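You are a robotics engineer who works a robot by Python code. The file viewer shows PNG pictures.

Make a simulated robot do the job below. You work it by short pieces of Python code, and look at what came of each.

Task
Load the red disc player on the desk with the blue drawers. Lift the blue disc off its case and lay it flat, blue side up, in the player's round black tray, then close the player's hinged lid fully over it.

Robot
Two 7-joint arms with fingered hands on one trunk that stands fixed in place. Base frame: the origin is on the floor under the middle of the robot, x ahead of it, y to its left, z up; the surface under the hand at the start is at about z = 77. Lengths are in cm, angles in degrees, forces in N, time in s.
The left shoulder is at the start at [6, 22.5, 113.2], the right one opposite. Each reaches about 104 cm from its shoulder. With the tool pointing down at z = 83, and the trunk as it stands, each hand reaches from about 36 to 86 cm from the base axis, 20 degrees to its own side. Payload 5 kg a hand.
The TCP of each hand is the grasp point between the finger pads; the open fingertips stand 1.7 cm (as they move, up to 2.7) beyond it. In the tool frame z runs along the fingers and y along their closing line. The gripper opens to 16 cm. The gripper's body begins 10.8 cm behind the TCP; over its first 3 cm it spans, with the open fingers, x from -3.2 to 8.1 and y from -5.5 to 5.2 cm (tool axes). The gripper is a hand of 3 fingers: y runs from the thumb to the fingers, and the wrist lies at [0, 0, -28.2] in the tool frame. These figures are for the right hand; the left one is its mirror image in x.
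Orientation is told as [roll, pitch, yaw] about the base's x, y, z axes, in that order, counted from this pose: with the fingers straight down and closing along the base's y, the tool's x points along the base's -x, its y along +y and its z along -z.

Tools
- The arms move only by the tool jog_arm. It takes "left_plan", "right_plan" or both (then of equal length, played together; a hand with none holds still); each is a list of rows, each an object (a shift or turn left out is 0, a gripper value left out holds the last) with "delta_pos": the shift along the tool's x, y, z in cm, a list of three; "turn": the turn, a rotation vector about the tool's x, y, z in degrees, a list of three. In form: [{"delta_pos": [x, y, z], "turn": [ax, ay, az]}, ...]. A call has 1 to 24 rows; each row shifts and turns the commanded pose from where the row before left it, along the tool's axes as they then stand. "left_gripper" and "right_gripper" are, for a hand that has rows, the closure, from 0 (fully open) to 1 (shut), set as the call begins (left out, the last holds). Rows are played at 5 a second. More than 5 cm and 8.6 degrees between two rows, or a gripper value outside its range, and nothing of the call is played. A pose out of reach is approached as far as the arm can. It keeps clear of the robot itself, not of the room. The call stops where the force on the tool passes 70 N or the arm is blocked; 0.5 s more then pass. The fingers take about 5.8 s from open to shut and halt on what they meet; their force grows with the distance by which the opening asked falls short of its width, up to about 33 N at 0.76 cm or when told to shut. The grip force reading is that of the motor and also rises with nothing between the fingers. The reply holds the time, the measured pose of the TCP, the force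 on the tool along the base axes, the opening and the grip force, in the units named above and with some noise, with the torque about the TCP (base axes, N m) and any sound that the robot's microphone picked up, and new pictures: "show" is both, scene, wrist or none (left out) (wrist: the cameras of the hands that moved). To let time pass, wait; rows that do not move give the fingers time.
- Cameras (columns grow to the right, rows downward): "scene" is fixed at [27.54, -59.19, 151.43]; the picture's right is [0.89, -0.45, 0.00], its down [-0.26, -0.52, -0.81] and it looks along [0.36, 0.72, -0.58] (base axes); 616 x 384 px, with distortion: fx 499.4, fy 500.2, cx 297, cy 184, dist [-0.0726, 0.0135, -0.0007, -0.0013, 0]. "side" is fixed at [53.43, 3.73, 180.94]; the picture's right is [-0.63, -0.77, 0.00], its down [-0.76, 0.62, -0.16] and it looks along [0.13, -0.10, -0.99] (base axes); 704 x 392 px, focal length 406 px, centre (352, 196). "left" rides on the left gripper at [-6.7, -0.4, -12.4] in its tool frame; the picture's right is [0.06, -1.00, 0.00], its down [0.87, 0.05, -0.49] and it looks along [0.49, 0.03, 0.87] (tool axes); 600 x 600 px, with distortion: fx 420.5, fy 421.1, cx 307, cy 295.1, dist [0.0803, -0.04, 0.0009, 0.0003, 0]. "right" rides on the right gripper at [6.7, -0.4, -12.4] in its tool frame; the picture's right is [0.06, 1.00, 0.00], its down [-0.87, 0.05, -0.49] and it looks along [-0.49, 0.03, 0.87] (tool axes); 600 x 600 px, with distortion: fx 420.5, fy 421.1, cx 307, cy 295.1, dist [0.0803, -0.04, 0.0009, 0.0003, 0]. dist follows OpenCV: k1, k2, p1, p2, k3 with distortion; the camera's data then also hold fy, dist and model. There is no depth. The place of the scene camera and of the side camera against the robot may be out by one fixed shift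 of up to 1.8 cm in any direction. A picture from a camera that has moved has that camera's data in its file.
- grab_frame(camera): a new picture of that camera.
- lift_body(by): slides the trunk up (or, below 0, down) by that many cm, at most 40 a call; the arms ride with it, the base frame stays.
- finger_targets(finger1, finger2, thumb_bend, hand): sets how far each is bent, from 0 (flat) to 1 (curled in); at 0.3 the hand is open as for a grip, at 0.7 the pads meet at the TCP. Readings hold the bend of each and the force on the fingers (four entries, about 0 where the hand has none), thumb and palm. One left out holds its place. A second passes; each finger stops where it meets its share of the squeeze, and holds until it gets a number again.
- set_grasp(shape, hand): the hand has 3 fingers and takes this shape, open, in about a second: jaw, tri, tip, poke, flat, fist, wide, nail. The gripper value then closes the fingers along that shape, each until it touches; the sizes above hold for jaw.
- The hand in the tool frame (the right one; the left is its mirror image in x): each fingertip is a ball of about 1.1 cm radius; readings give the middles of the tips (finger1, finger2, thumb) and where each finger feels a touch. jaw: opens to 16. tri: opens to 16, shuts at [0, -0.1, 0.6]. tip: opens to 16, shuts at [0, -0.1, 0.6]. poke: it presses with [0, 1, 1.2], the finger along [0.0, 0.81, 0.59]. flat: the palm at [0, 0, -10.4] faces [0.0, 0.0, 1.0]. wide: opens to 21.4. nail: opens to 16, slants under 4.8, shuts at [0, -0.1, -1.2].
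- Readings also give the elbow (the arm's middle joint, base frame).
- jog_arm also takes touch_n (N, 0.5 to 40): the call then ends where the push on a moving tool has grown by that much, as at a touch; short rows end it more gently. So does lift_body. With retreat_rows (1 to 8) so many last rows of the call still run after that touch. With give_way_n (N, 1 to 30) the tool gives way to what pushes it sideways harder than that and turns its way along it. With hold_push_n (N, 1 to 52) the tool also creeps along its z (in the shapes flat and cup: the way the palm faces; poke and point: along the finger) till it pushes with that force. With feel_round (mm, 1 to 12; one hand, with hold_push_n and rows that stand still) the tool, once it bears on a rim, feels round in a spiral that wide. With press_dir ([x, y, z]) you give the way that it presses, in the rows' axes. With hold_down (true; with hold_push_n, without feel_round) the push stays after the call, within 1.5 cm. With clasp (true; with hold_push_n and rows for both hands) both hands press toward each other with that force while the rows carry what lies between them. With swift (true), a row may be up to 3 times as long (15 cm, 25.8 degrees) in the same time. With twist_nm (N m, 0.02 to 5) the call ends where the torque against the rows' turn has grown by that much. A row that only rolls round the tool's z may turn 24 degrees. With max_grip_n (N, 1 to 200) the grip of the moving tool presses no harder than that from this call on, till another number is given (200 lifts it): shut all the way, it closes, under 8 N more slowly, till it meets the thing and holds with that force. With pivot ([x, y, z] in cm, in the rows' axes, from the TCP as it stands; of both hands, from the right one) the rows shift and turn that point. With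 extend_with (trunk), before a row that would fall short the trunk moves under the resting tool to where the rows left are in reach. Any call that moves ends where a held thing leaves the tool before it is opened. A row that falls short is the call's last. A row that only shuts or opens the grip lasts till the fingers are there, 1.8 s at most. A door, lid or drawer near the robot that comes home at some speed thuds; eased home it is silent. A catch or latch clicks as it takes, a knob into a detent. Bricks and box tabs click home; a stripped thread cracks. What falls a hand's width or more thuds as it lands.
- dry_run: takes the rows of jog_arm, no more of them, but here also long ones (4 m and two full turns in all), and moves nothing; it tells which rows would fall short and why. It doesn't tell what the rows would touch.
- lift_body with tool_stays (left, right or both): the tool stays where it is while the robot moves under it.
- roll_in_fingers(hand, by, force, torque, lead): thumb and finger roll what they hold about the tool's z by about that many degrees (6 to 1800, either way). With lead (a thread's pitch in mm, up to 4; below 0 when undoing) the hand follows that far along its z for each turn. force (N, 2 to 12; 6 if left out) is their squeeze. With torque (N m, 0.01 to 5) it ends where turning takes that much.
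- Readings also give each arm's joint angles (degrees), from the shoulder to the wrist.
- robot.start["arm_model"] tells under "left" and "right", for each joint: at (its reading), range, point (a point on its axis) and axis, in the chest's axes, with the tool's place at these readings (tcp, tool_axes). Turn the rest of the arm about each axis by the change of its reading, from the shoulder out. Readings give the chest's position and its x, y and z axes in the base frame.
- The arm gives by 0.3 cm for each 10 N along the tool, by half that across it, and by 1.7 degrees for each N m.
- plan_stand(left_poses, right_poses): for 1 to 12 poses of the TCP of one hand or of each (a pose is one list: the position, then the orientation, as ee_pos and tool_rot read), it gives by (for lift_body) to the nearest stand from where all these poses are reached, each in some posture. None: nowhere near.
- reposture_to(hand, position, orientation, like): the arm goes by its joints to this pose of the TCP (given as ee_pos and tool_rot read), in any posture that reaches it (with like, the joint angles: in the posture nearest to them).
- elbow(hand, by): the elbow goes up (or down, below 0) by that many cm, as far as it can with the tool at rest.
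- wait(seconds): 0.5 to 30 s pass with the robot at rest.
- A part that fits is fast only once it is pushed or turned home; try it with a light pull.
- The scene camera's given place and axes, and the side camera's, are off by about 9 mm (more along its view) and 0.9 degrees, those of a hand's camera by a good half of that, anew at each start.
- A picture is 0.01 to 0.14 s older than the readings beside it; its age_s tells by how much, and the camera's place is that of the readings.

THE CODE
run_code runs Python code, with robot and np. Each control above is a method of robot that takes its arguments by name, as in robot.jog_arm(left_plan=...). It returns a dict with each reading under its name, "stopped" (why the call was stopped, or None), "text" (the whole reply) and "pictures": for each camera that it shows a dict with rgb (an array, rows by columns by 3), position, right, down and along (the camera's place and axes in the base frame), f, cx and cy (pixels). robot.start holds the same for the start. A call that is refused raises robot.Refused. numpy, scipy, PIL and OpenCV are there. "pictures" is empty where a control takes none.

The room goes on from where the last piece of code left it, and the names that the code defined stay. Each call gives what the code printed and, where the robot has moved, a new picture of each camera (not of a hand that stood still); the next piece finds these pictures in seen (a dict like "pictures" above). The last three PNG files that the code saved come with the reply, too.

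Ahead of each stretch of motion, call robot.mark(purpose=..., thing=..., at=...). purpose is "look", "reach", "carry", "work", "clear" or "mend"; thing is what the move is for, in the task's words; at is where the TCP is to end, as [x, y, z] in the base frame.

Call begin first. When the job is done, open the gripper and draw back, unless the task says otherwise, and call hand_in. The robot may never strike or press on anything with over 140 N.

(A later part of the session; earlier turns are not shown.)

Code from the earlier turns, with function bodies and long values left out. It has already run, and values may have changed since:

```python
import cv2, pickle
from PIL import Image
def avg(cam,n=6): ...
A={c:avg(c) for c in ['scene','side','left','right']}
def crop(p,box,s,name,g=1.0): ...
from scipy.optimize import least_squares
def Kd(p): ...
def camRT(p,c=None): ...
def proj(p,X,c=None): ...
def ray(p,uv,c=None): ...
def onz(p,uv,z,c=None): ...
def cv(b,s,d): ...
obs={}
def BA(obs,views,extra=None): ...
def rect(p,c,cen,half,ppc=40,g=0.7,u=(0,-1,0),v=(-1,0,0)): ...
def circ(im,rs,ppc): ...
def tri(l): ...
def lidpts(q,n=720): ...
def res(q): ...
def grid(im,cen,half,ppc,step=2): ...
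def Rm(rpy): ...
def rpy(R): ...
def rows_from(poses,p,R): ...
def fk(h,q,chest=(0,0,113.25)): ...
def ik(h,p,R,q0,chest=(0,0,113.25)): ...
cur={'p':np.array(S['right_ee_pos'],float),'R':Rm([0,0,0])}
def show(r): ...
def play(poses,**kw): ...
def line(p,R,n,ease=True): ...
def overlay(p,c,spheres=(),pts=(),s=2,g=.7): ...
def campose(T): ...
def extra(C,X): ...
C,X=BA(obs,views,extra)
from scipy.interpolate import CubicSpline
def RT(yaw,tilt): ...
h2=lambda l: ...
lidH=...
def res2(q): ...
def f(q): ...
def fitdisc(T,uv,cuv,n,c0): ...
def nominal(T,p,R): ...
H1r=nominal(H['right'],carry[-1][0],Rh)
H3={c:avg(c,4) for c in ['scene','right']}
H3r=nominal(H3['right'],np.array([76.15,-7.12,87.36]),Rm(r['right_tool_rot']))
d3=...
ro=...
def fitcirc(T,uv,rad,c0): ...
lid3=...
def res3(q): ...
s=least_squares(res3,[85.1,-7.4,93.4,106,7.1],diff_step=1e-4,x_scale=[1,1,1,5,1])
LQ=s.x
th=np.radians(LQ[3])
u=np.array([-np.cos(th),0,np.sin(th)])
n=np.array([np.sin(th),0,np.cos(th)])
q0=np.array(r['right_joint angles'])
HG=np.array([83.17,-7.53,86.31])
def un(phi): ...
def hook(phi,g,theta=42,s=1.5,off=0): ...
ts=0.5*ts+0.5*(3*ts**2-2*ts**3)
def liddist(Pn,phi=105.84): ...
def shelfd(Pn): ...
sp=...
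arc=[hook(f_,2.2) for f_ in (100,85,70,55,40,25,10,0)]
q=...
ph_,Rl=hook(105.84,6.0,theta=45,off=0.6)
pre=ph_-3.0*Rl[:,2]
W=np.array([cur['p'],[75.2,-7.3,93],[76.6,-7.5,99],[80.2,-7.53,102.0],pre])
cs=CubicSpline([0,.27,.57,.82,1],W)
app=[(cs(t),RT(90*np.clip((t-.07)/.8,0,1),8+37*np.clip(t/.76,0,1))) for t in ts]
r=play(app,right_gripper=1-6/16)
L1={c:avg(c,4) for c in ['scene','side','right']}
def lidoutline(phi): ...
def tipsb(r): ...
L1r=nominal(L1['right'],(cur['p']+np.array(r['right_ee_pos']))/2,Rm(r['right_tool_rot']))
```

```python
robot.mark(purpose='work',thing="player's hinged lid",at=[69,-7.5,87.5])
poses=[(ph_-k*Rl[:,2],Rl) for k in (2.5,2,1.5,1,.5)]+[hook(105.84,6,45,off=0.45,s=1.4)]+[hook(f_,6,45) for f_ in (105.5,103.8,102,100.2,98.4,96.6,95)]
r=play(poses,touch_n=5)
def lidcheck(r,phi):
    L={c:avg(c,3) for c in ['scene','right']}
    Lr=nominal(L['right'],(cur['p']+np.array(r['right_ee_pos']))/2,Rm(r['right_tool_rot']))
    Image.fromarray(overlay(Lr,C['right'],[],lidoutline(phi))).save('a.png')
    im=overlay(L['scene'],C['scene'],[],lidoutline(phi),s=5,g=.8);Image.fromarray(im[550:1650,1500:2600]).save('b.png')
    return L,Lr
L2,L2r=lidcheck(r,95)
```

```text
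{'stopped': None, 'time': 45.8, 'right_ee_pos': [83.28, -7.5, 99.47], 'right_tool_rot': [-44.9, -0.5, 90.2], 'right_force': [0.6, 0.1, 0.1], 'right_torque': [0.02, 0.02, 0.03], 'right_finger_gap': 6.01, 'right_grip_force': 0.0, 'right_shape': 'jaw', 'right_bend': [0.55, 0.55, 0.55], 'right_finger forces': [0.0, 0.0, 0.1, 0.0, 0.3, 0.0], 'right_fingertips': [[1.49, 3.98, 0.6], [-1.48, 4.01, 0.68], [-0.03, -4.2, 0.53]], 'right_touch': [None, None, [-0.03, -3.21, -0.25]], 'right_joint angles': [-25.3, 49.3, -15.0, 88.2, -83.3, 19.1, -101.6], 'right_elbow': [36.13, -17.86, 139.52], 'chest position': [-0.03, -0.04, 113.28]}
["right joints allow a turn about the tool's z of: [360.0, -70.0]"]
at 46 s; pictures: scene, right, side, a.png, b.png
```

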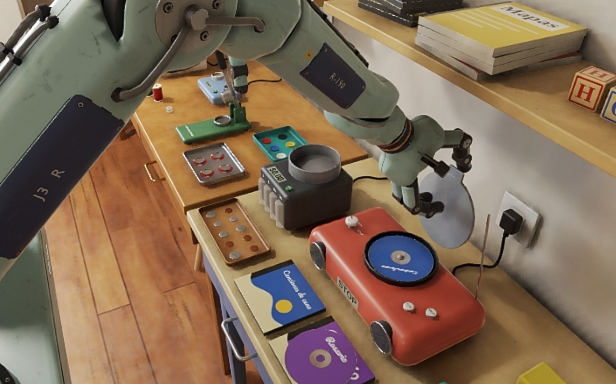

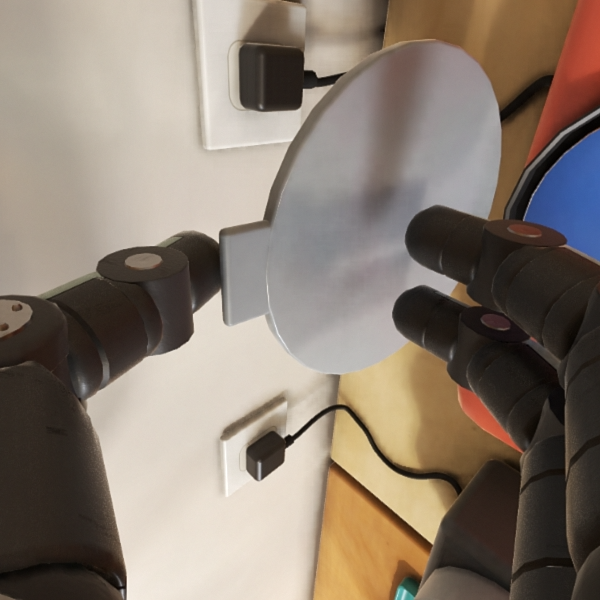

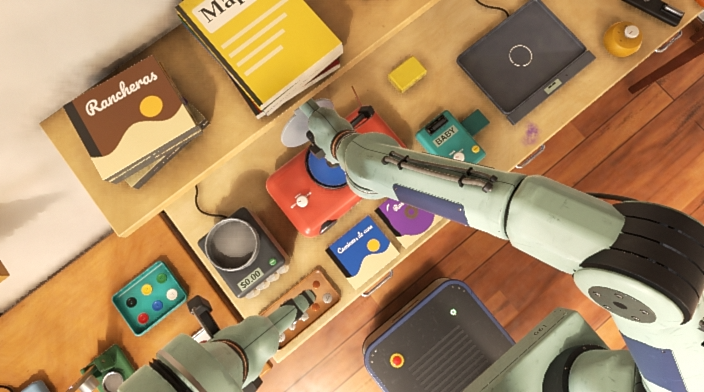

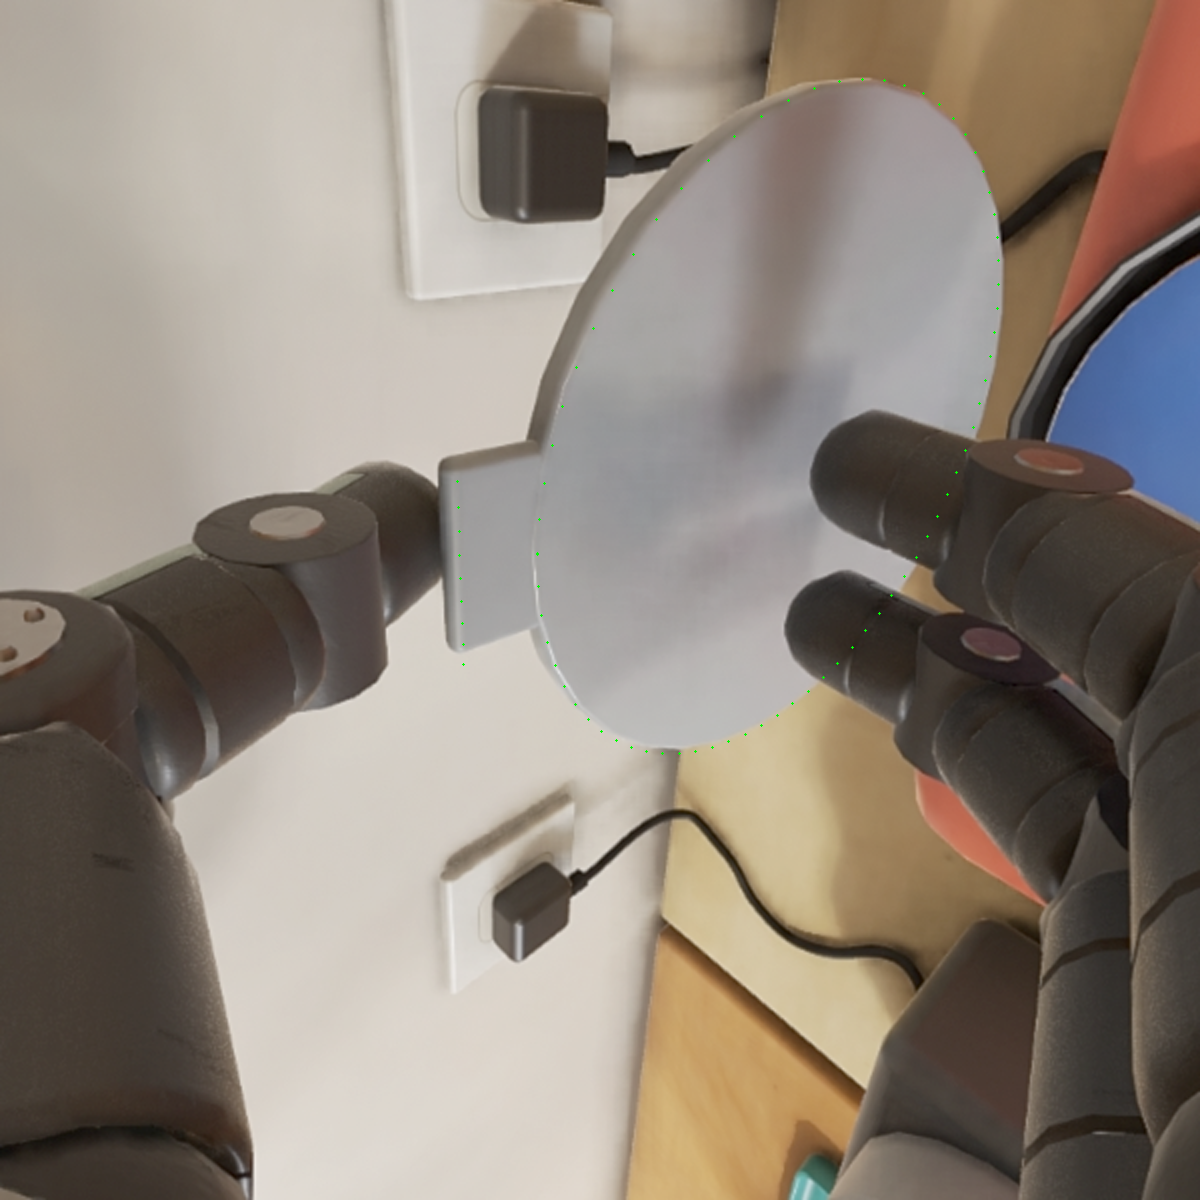

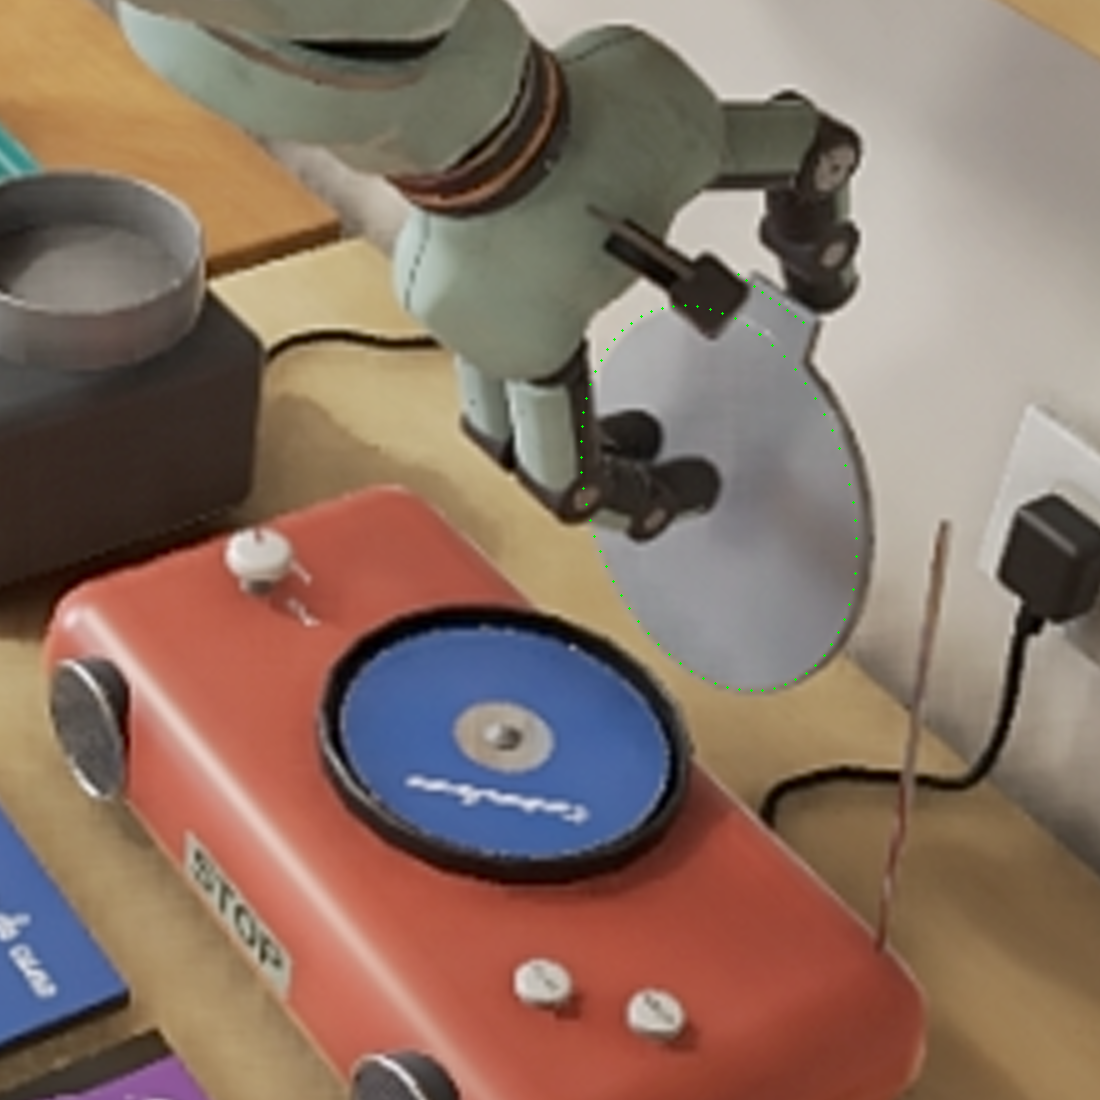

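```python
phis=[92.5,89,85,81,77,73,69,65,61,57,53.5,50.5,48]
poses=[hook(f_,max(2,6-0.552*(i+1)),45,s=min(1.8,1.5+.1*i)) for i,f_ in enumerate(phis)]
r=play(poses,right_gripper=1-2/16)
L3,L3r=lidcheck(r,48)
```

```text
{'stopped': None, 'time': 48.9, 'right_ee_pos': [72.86, -7.43, 96.73], 'right_tool_rot': [-44.9, -0.2, 90.1], 'right_force': [0.8, 0.3, 0.1], 'right_torque': [-0.04, 0.01, 0.0], 'right_finger_gap': 1.9, 'right_grip_force': 0.1, 'right_shape': 'jaw', 'right_bend': [0.65, 0.65, 0.65], 'right_finger forces': [0.0, 0.0, 0.0, 0.0, 0.2, 0.0], 'right_fingertips': [[1.57, 1.95, 0.55], [-1.57, 1.96, 0.65], [0.02, -2.21, 0.52]], 'right_joint angles': [-29.4, 42.3, -14.9, 110.9, -126.1, 25.5, -58.3], 'right_elbow': [32.76, -18.73, 143.68], 'chest position': [-0.02, -0.04, 113.28]}
["right joints allow a turn about the tool's z of: [300.0, -170.0]"]
at 49 s; pictures: scene, right, side, a.png, b.png
```

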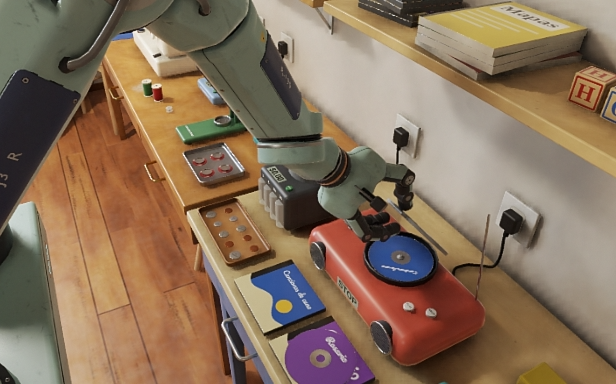

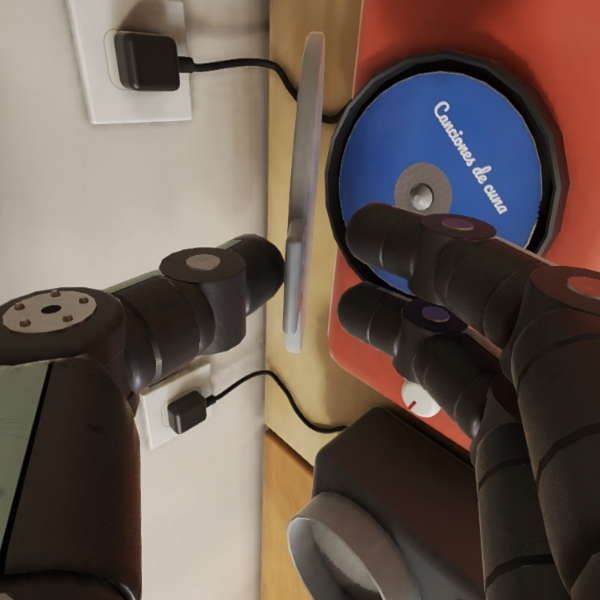

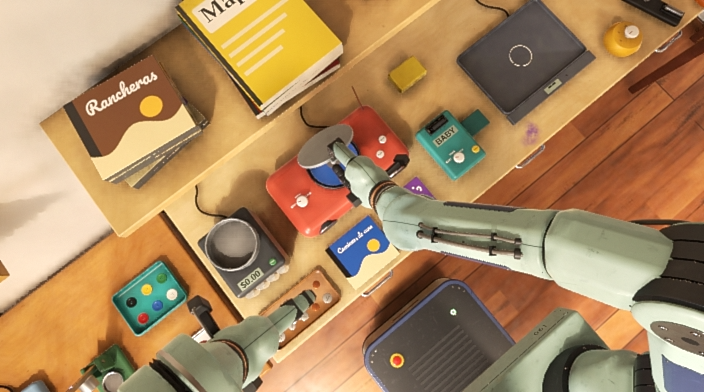

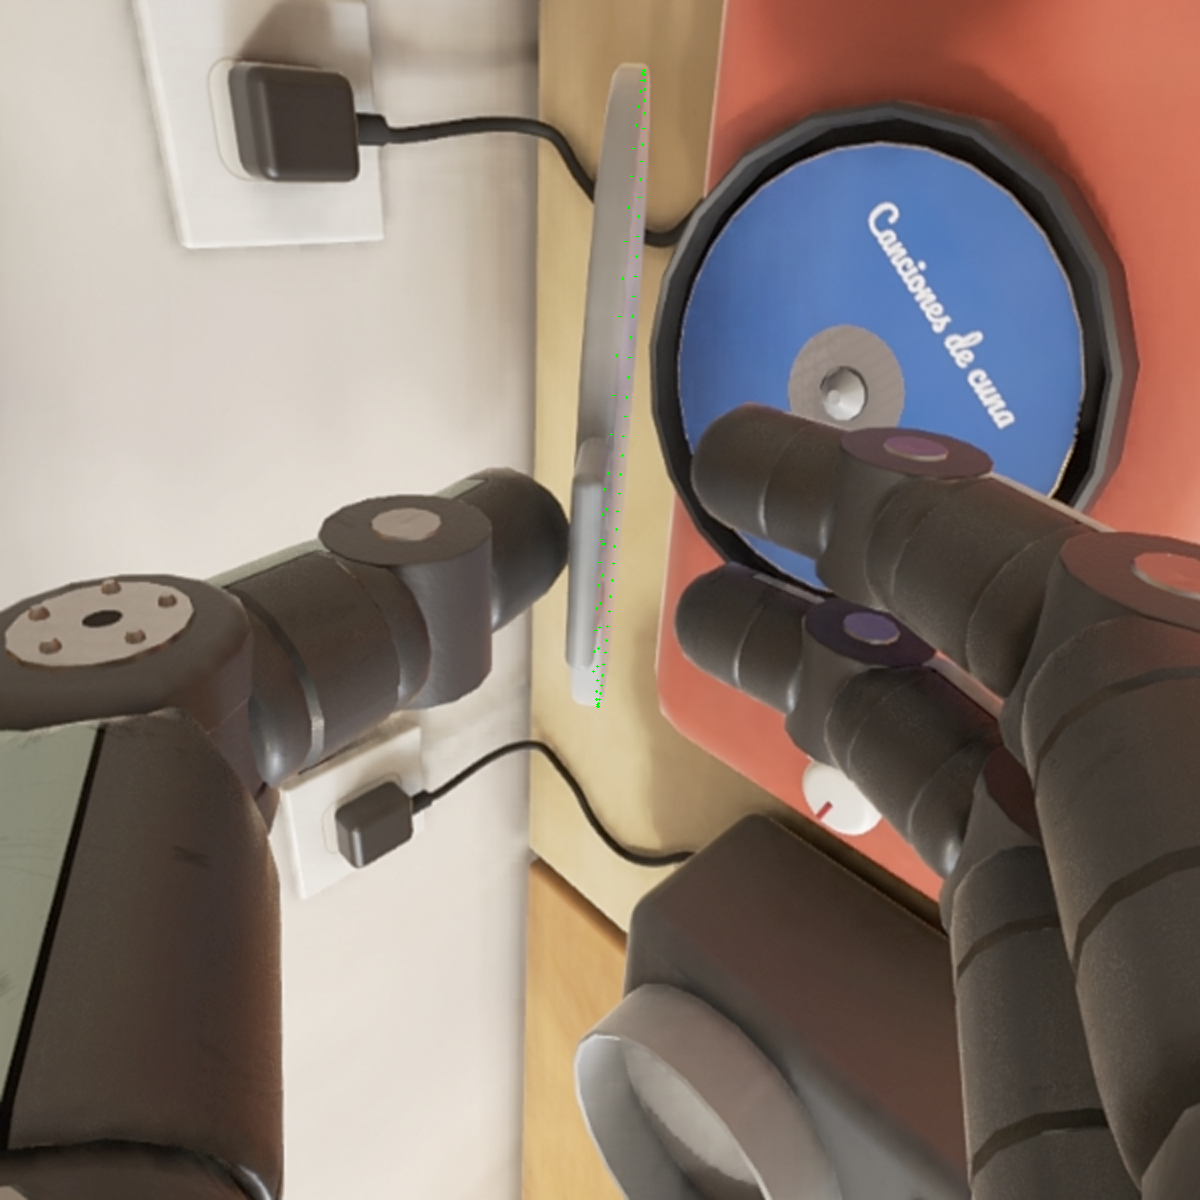

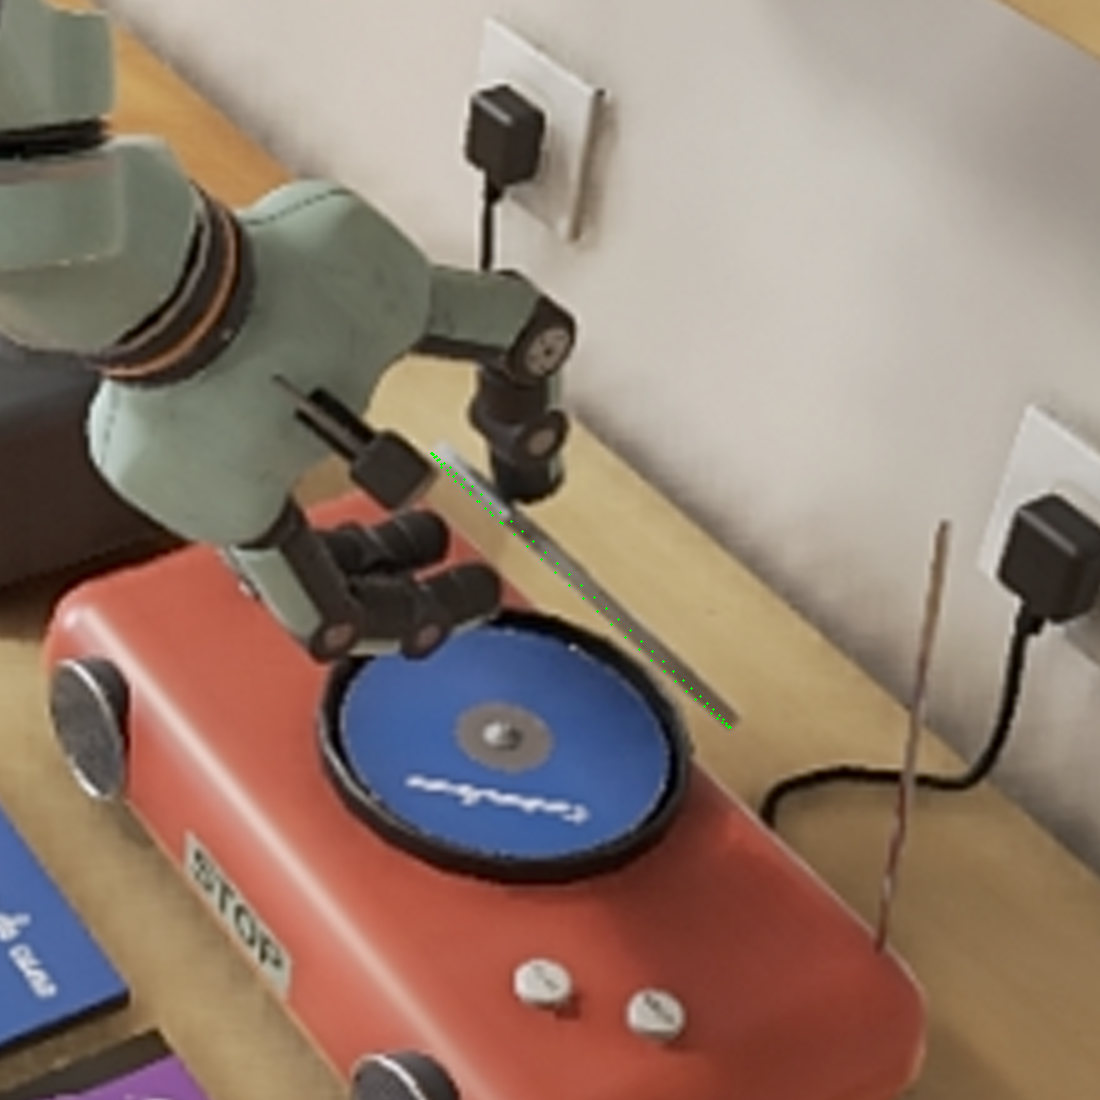

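```python
def press(phi,theta,uu=14.25):
    R=RT(90,theta);u,n=un(phi);tc=HG+uu*u+1.42*n
    return tc-R@np.array([0,-2.21,0.52]),R
robot.mark(purpose='work',thing="player's hinged lid",at=[float(v) for v in press(0,22)[0]])
seq=[(45.5,45),(42,45),(38,44.5),(34,43.5),(30,42),(26,40),(22,37),(18.5,34),(15,31),(12,28),(9,25.5),(6.8,23.5),(5,22)]
r=play([press(*a) for a in seq])
if not r['stopped'] and np.linalg.norm(r['right_force'])<3:
    r=play([press(f_,22) for f_ in np.arange(4.4,-2.6,-0.5)],touch_n=4)
L4,L4r=lidcheck(r,0)
print(tipsb(r))
```

```text
{'stopped': None, 'time': 51.9, 'right_ee_pos': [66.93, -7.39, 88.53], 'right_tool_rot': [-21.9, 0.0, 89.9], 'right_force': [-0.2, -0.3, -0.1], 'right_torque': [0.02, -0.01, 0.0], 'right_finger_gap': 1.89, 'right_grip_force': 0.1, 'right_shape': 'jaw', 'right_bend': [0.65, 0.65, 0.65], 'right_finger forces': [0.0, 0.0, 0.1, 0.0, 0.0, 0.0], 'right_fingertips': [[1.57, 1.95, 0.55], [-1.57, 1.96, 0.65], [0.02, -2.21, 0.52]], 'right_joint angles': [-20.4, 46.4, -5.7, 104.2, -65.7, 27.7, -120.5], 'right_elbow': [36.0, -20.76, 140.25], 'chest position': [0.05, -0.05, 113.35]}
["right joints allow a turn about the tool's z of: [360.0, -50.0]"]
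{'stopped': "stopped in row 14 (right hand): the force on the tool changed by as much as was asked; the commanded pose now lies on the row's line, as far along as the tool got", 'time': 55.4, 'right_ee_pos': [66.75, -7.6, 87.11], 'right_tool_rot': [-22.0, -0.2, 90.0], 'right_force': [0.5, -0.2, 0.8], 'right_torque': [0.01, -0.04, 0.02], 'right_finger_gap': 1.9, 'right_grip_force': 0.0, 'right_shape': 'jaw', 'right_bend': [0.65, 0.65, 0.65], 'right_finger forces': [0.1, 0.0, 0.0, 0.0, 1.3, 0.0], 'right_fingertips': [[1.57, 1.95, 0.55], [-1.57, 1.96, 0.65], [0.02, -2.21, 0.52]], 'right_touch': [None, None, [0.08, -2.5, 1.86]], 'right_joint angles': [-21.1, 47.8, -7.3, 104.6, -67.1, 25.3, -117.4], 'right_elbow': [36.61, -20.54, 139.87], 'chest position': [0.03, -0.04, 113.35]}
["right joints allow a turn about the tool's z of: [360.0, -60.0]", "stopped in row 14 (right hand): the force on the tool changed by as much as was asked; the commanded pose now lies on the row's line, as far along as the tool got"]
[[65.15 -9.17 85.86]
 [65.18 -6.03 85.78]
 [68.99 -7.62 87.46]]
at 55 s; pictures: scene, right, side, a.png, b.png
```

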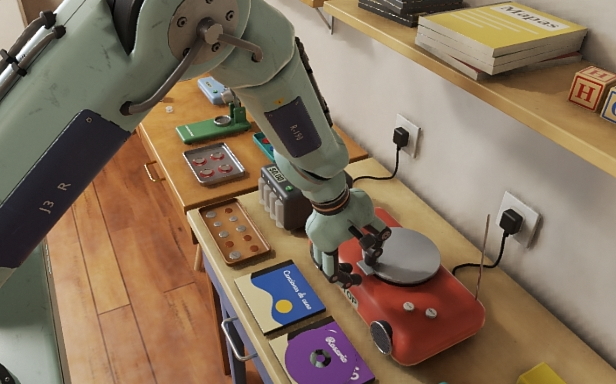

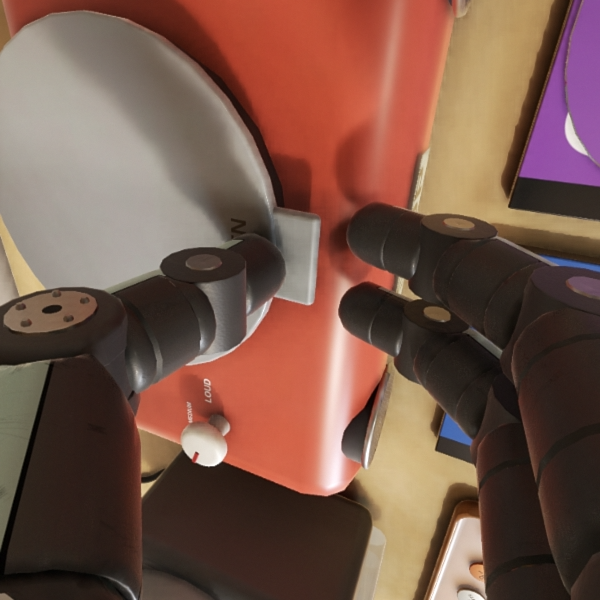

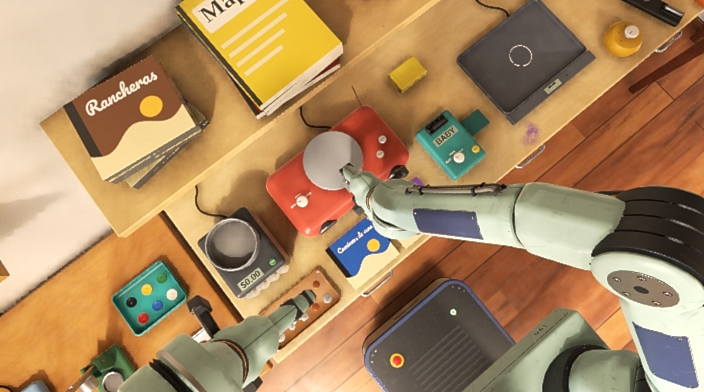

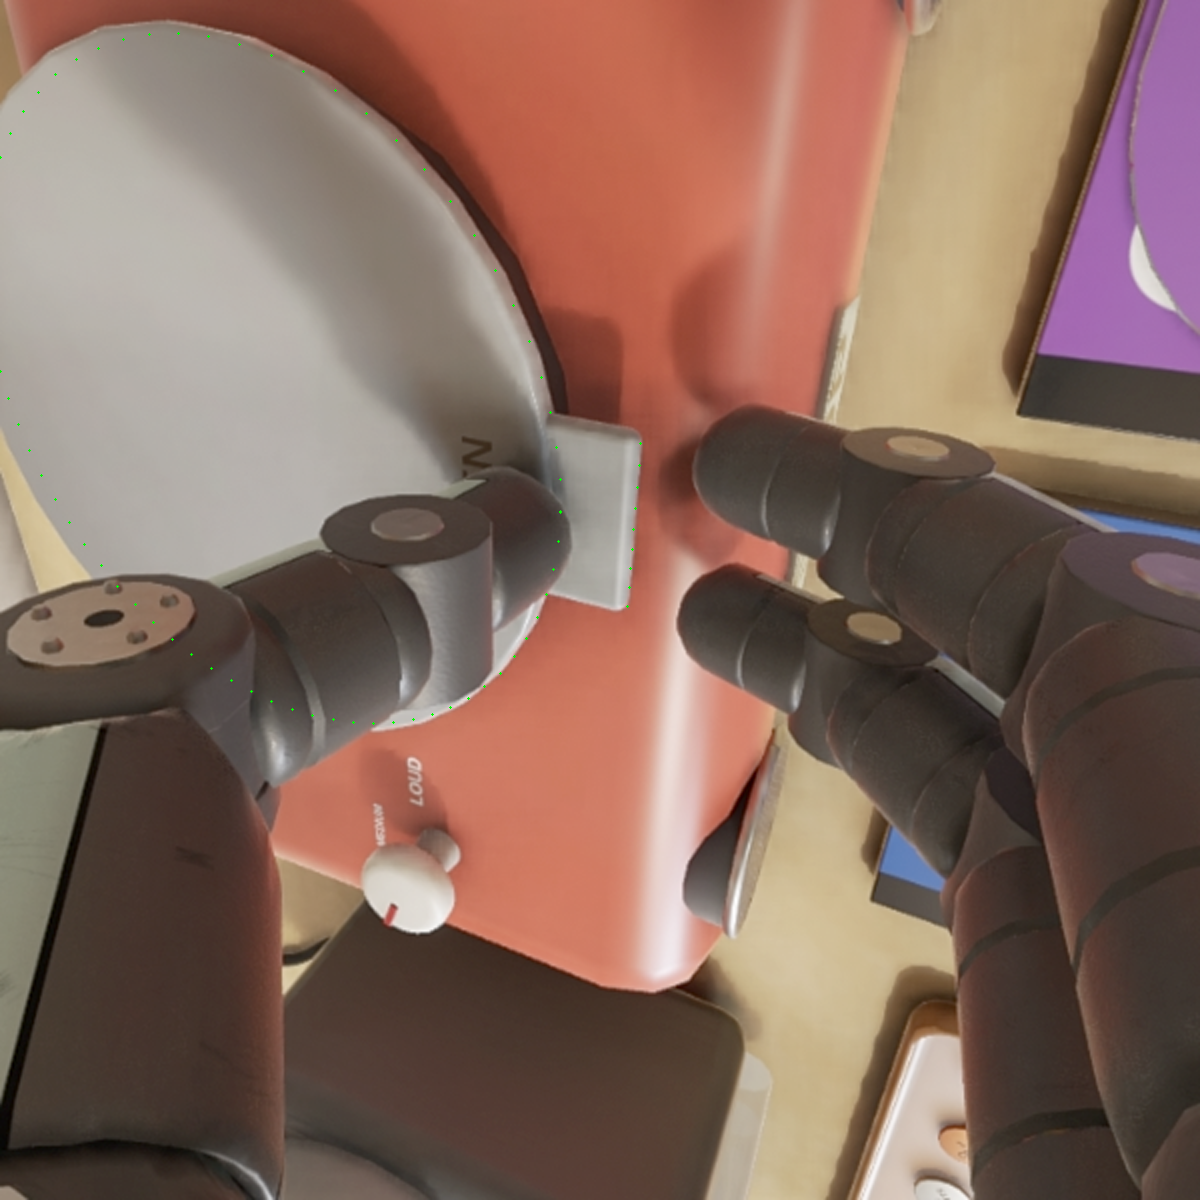

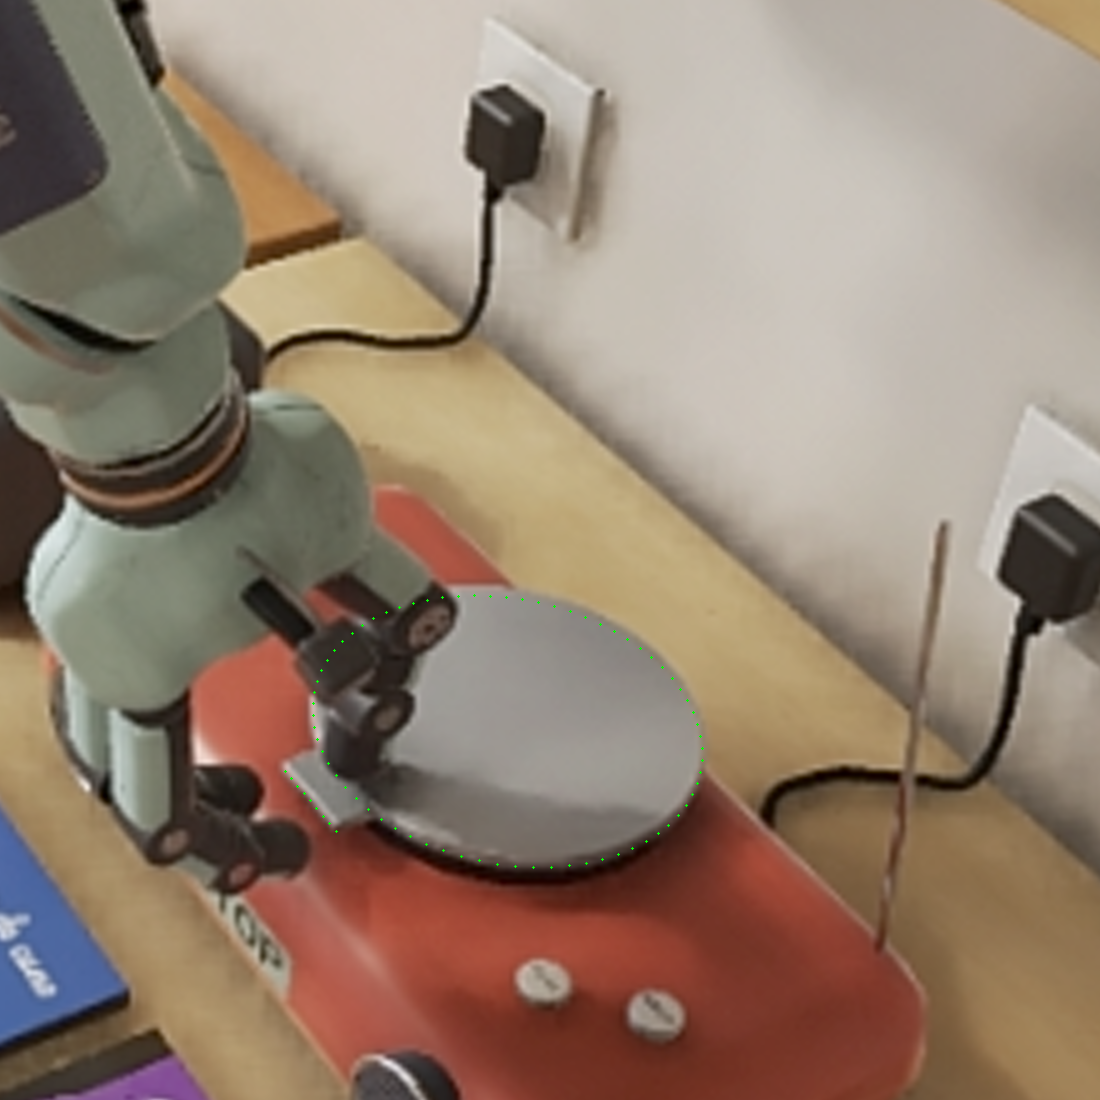

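```python
end=np.array([55,-12,103.])
robot.mark(purpose='clear',thing="player's hinged lid",at=list(map(float,end)))
cs=CubicSpline([0,.35,1],[cur['p'],cur['p']+[-2,-0.4,6.5],end])
ts=np.linspace(0,1,21)[1:];ts=0.5*ts+0.5*(3*ts**2-2*ts**3)
r=play([(cs(t),cur['R']) for t in ts],right_gripper=0)
E={c:avg(c,5) for c in ['scene','side','right']}
im=overlay(E['scene'],C['scene'],[],lidoutline(0),s=6,g=.8);Image.fromarray(im[1100:2300,1750:3050]).save('a.png')
d=[cv2.resize(np.clip(np.abs(E[k]['rgb'].astype(int)-A[k]['rgb'])*3,0,255).astype(np.uint8),(1232,740)) for k in ('scene','side')]
Image.fromarray(np.vstack(d)).save('b.png')
Image.fromarray(np.hstack([cv2.resize(T['scene']['rgb'][215:300,345:455],None,fx=7,fy=7,interpolation=cv2.INTER_CUBIC) for T in (L4,E)])).save('c.png')
```

```text
{'stopped': None, 'time': 59.8, 'right_ee_pos': [54.89, -11.86, 103.01], 'right_tool_rot': [-22.0, -0.2, 90.0], 'right_force': [-0.8, 0.0, -1.0], 'right_torque': [0.01, 0.0, 0.02], 'right_finger_gap': 15.96, 'right_grip_force': 0.1, 'right_shape': 'jaw', 'right_bend': [0.3, 0.3, 0.3], 'right_finger forces': [0.1, 0.0, 0.1, 0.0, 0.0, 0.0], 'right_fingertips': [[1.47, 9.11, 0.59], [-1.53, 8.96, 0.6], [0.08, -9.24, 0.56]], 'right_joint angles': [-21.9, 18.7, 0.0, 123.5, -61.0, 39.4, -130.1], 'right_elbow': [21.37, -29.27, 150.09], 'chest position': [0.01, -0.05, 113.35]}
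["right joints allow a turn about the tool's z of: [360.0, -40.0]"]
at 60 s; pictures: scene, right, side, a.png, b.png, c.png
```

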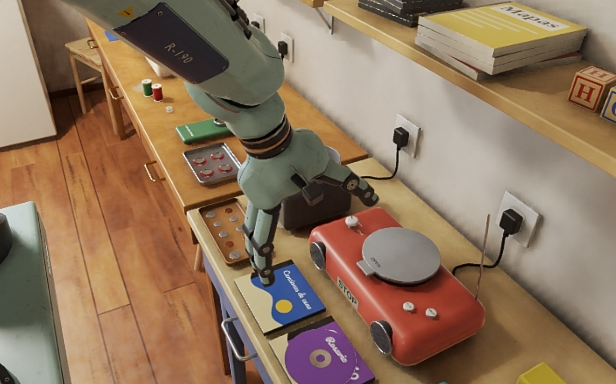

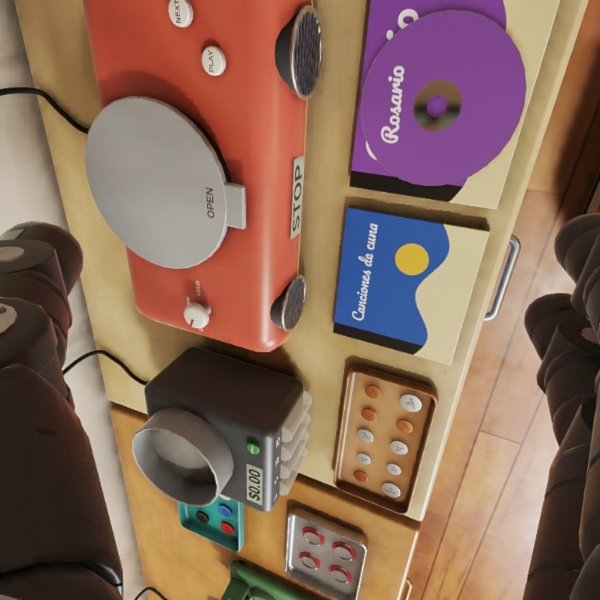

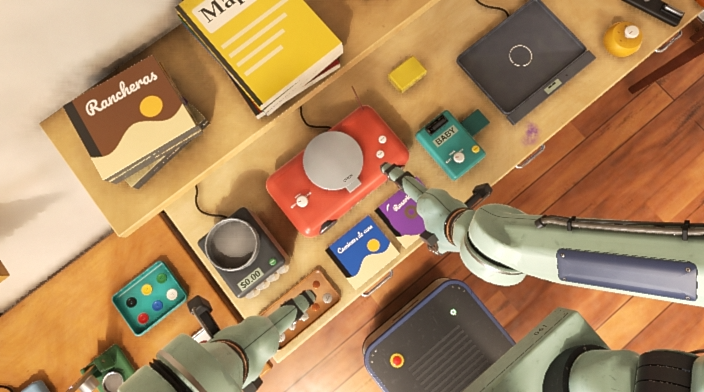

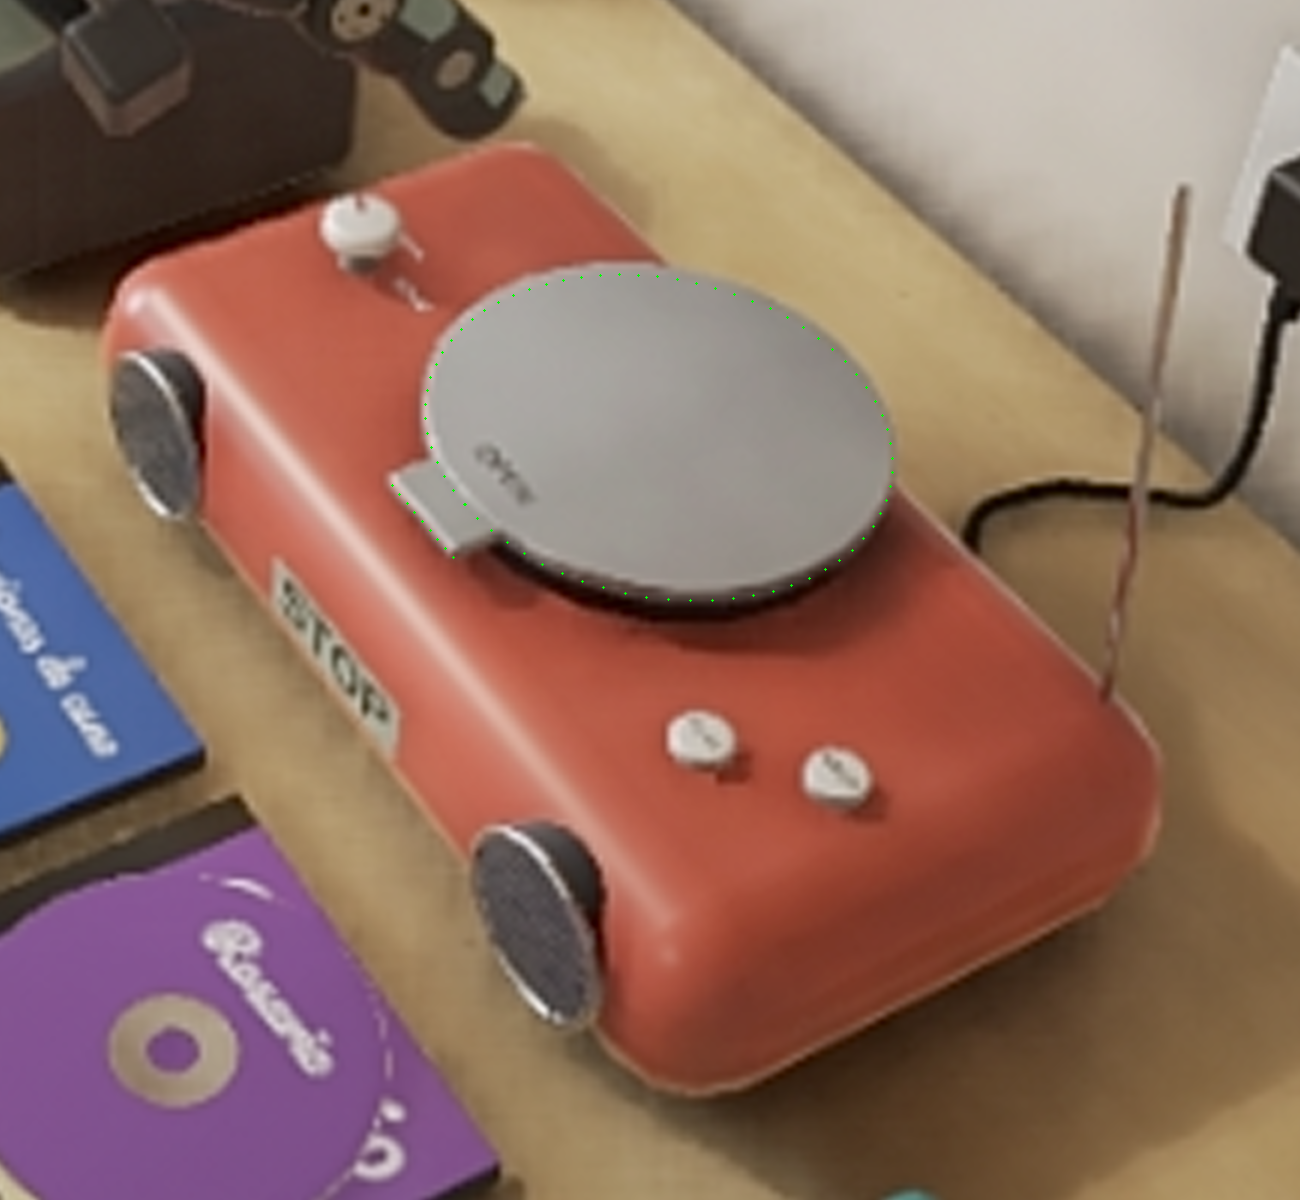

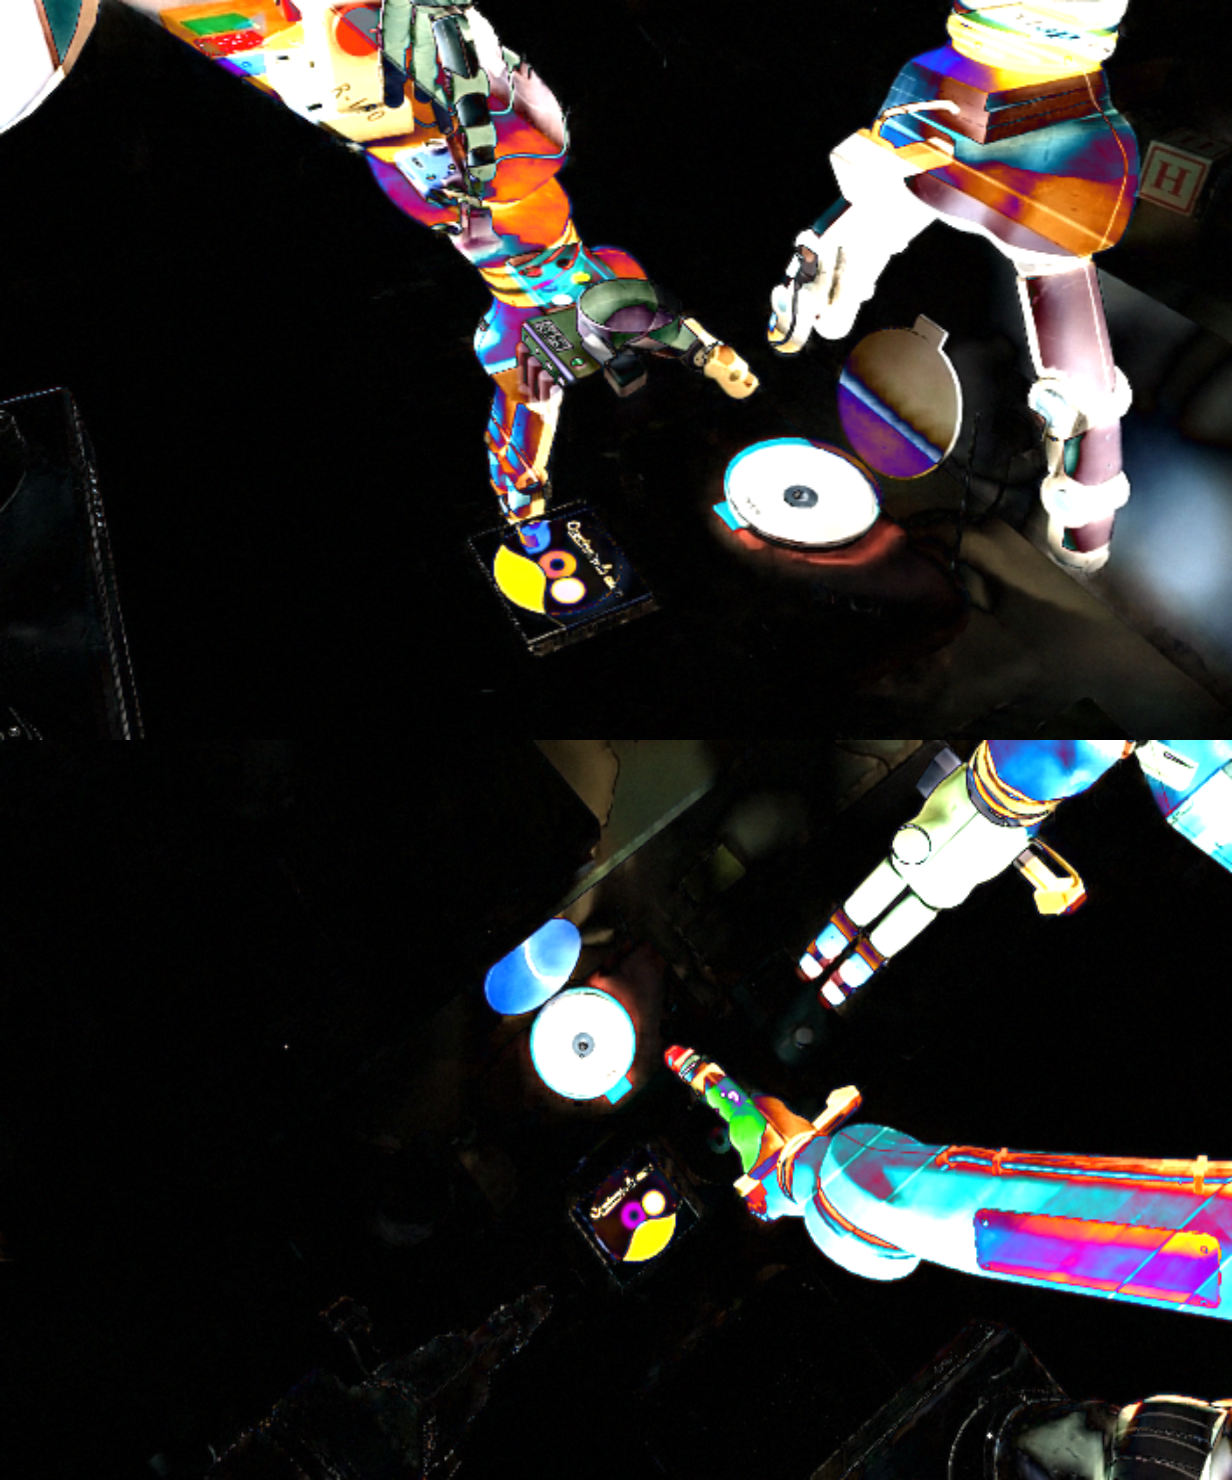

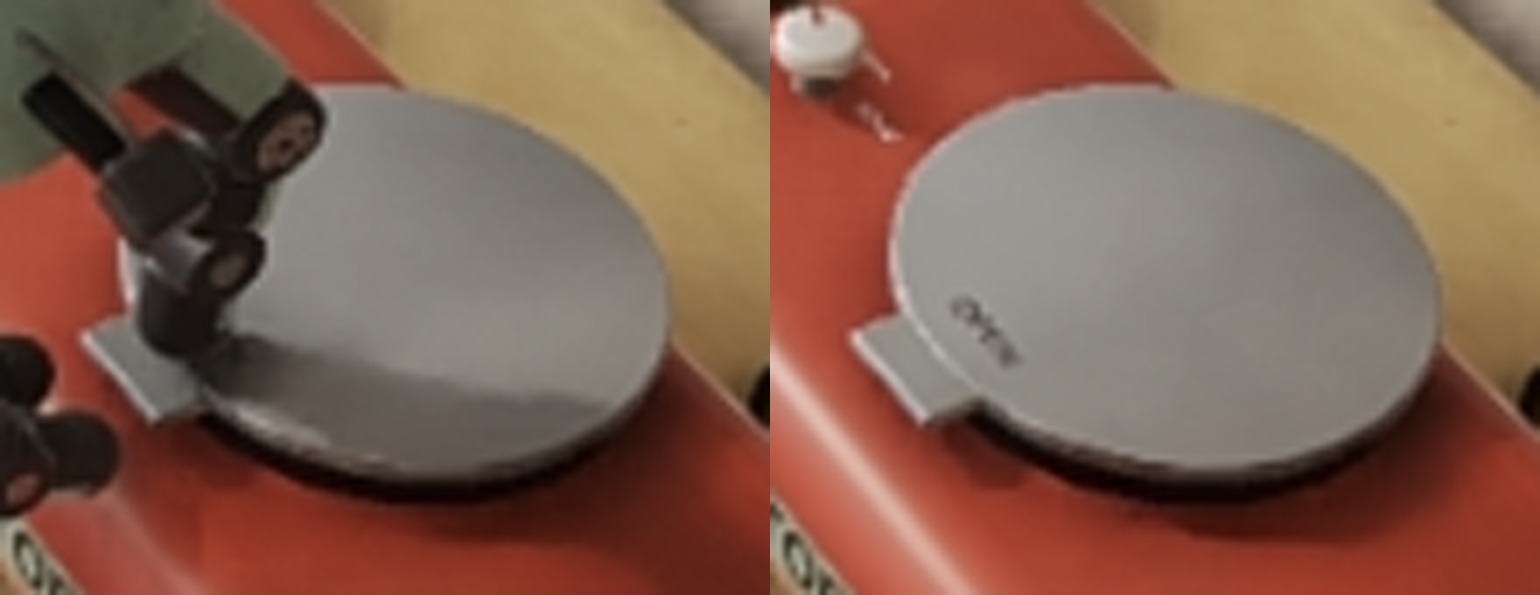

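Request:
hand_in()

```text
Handed in.
```

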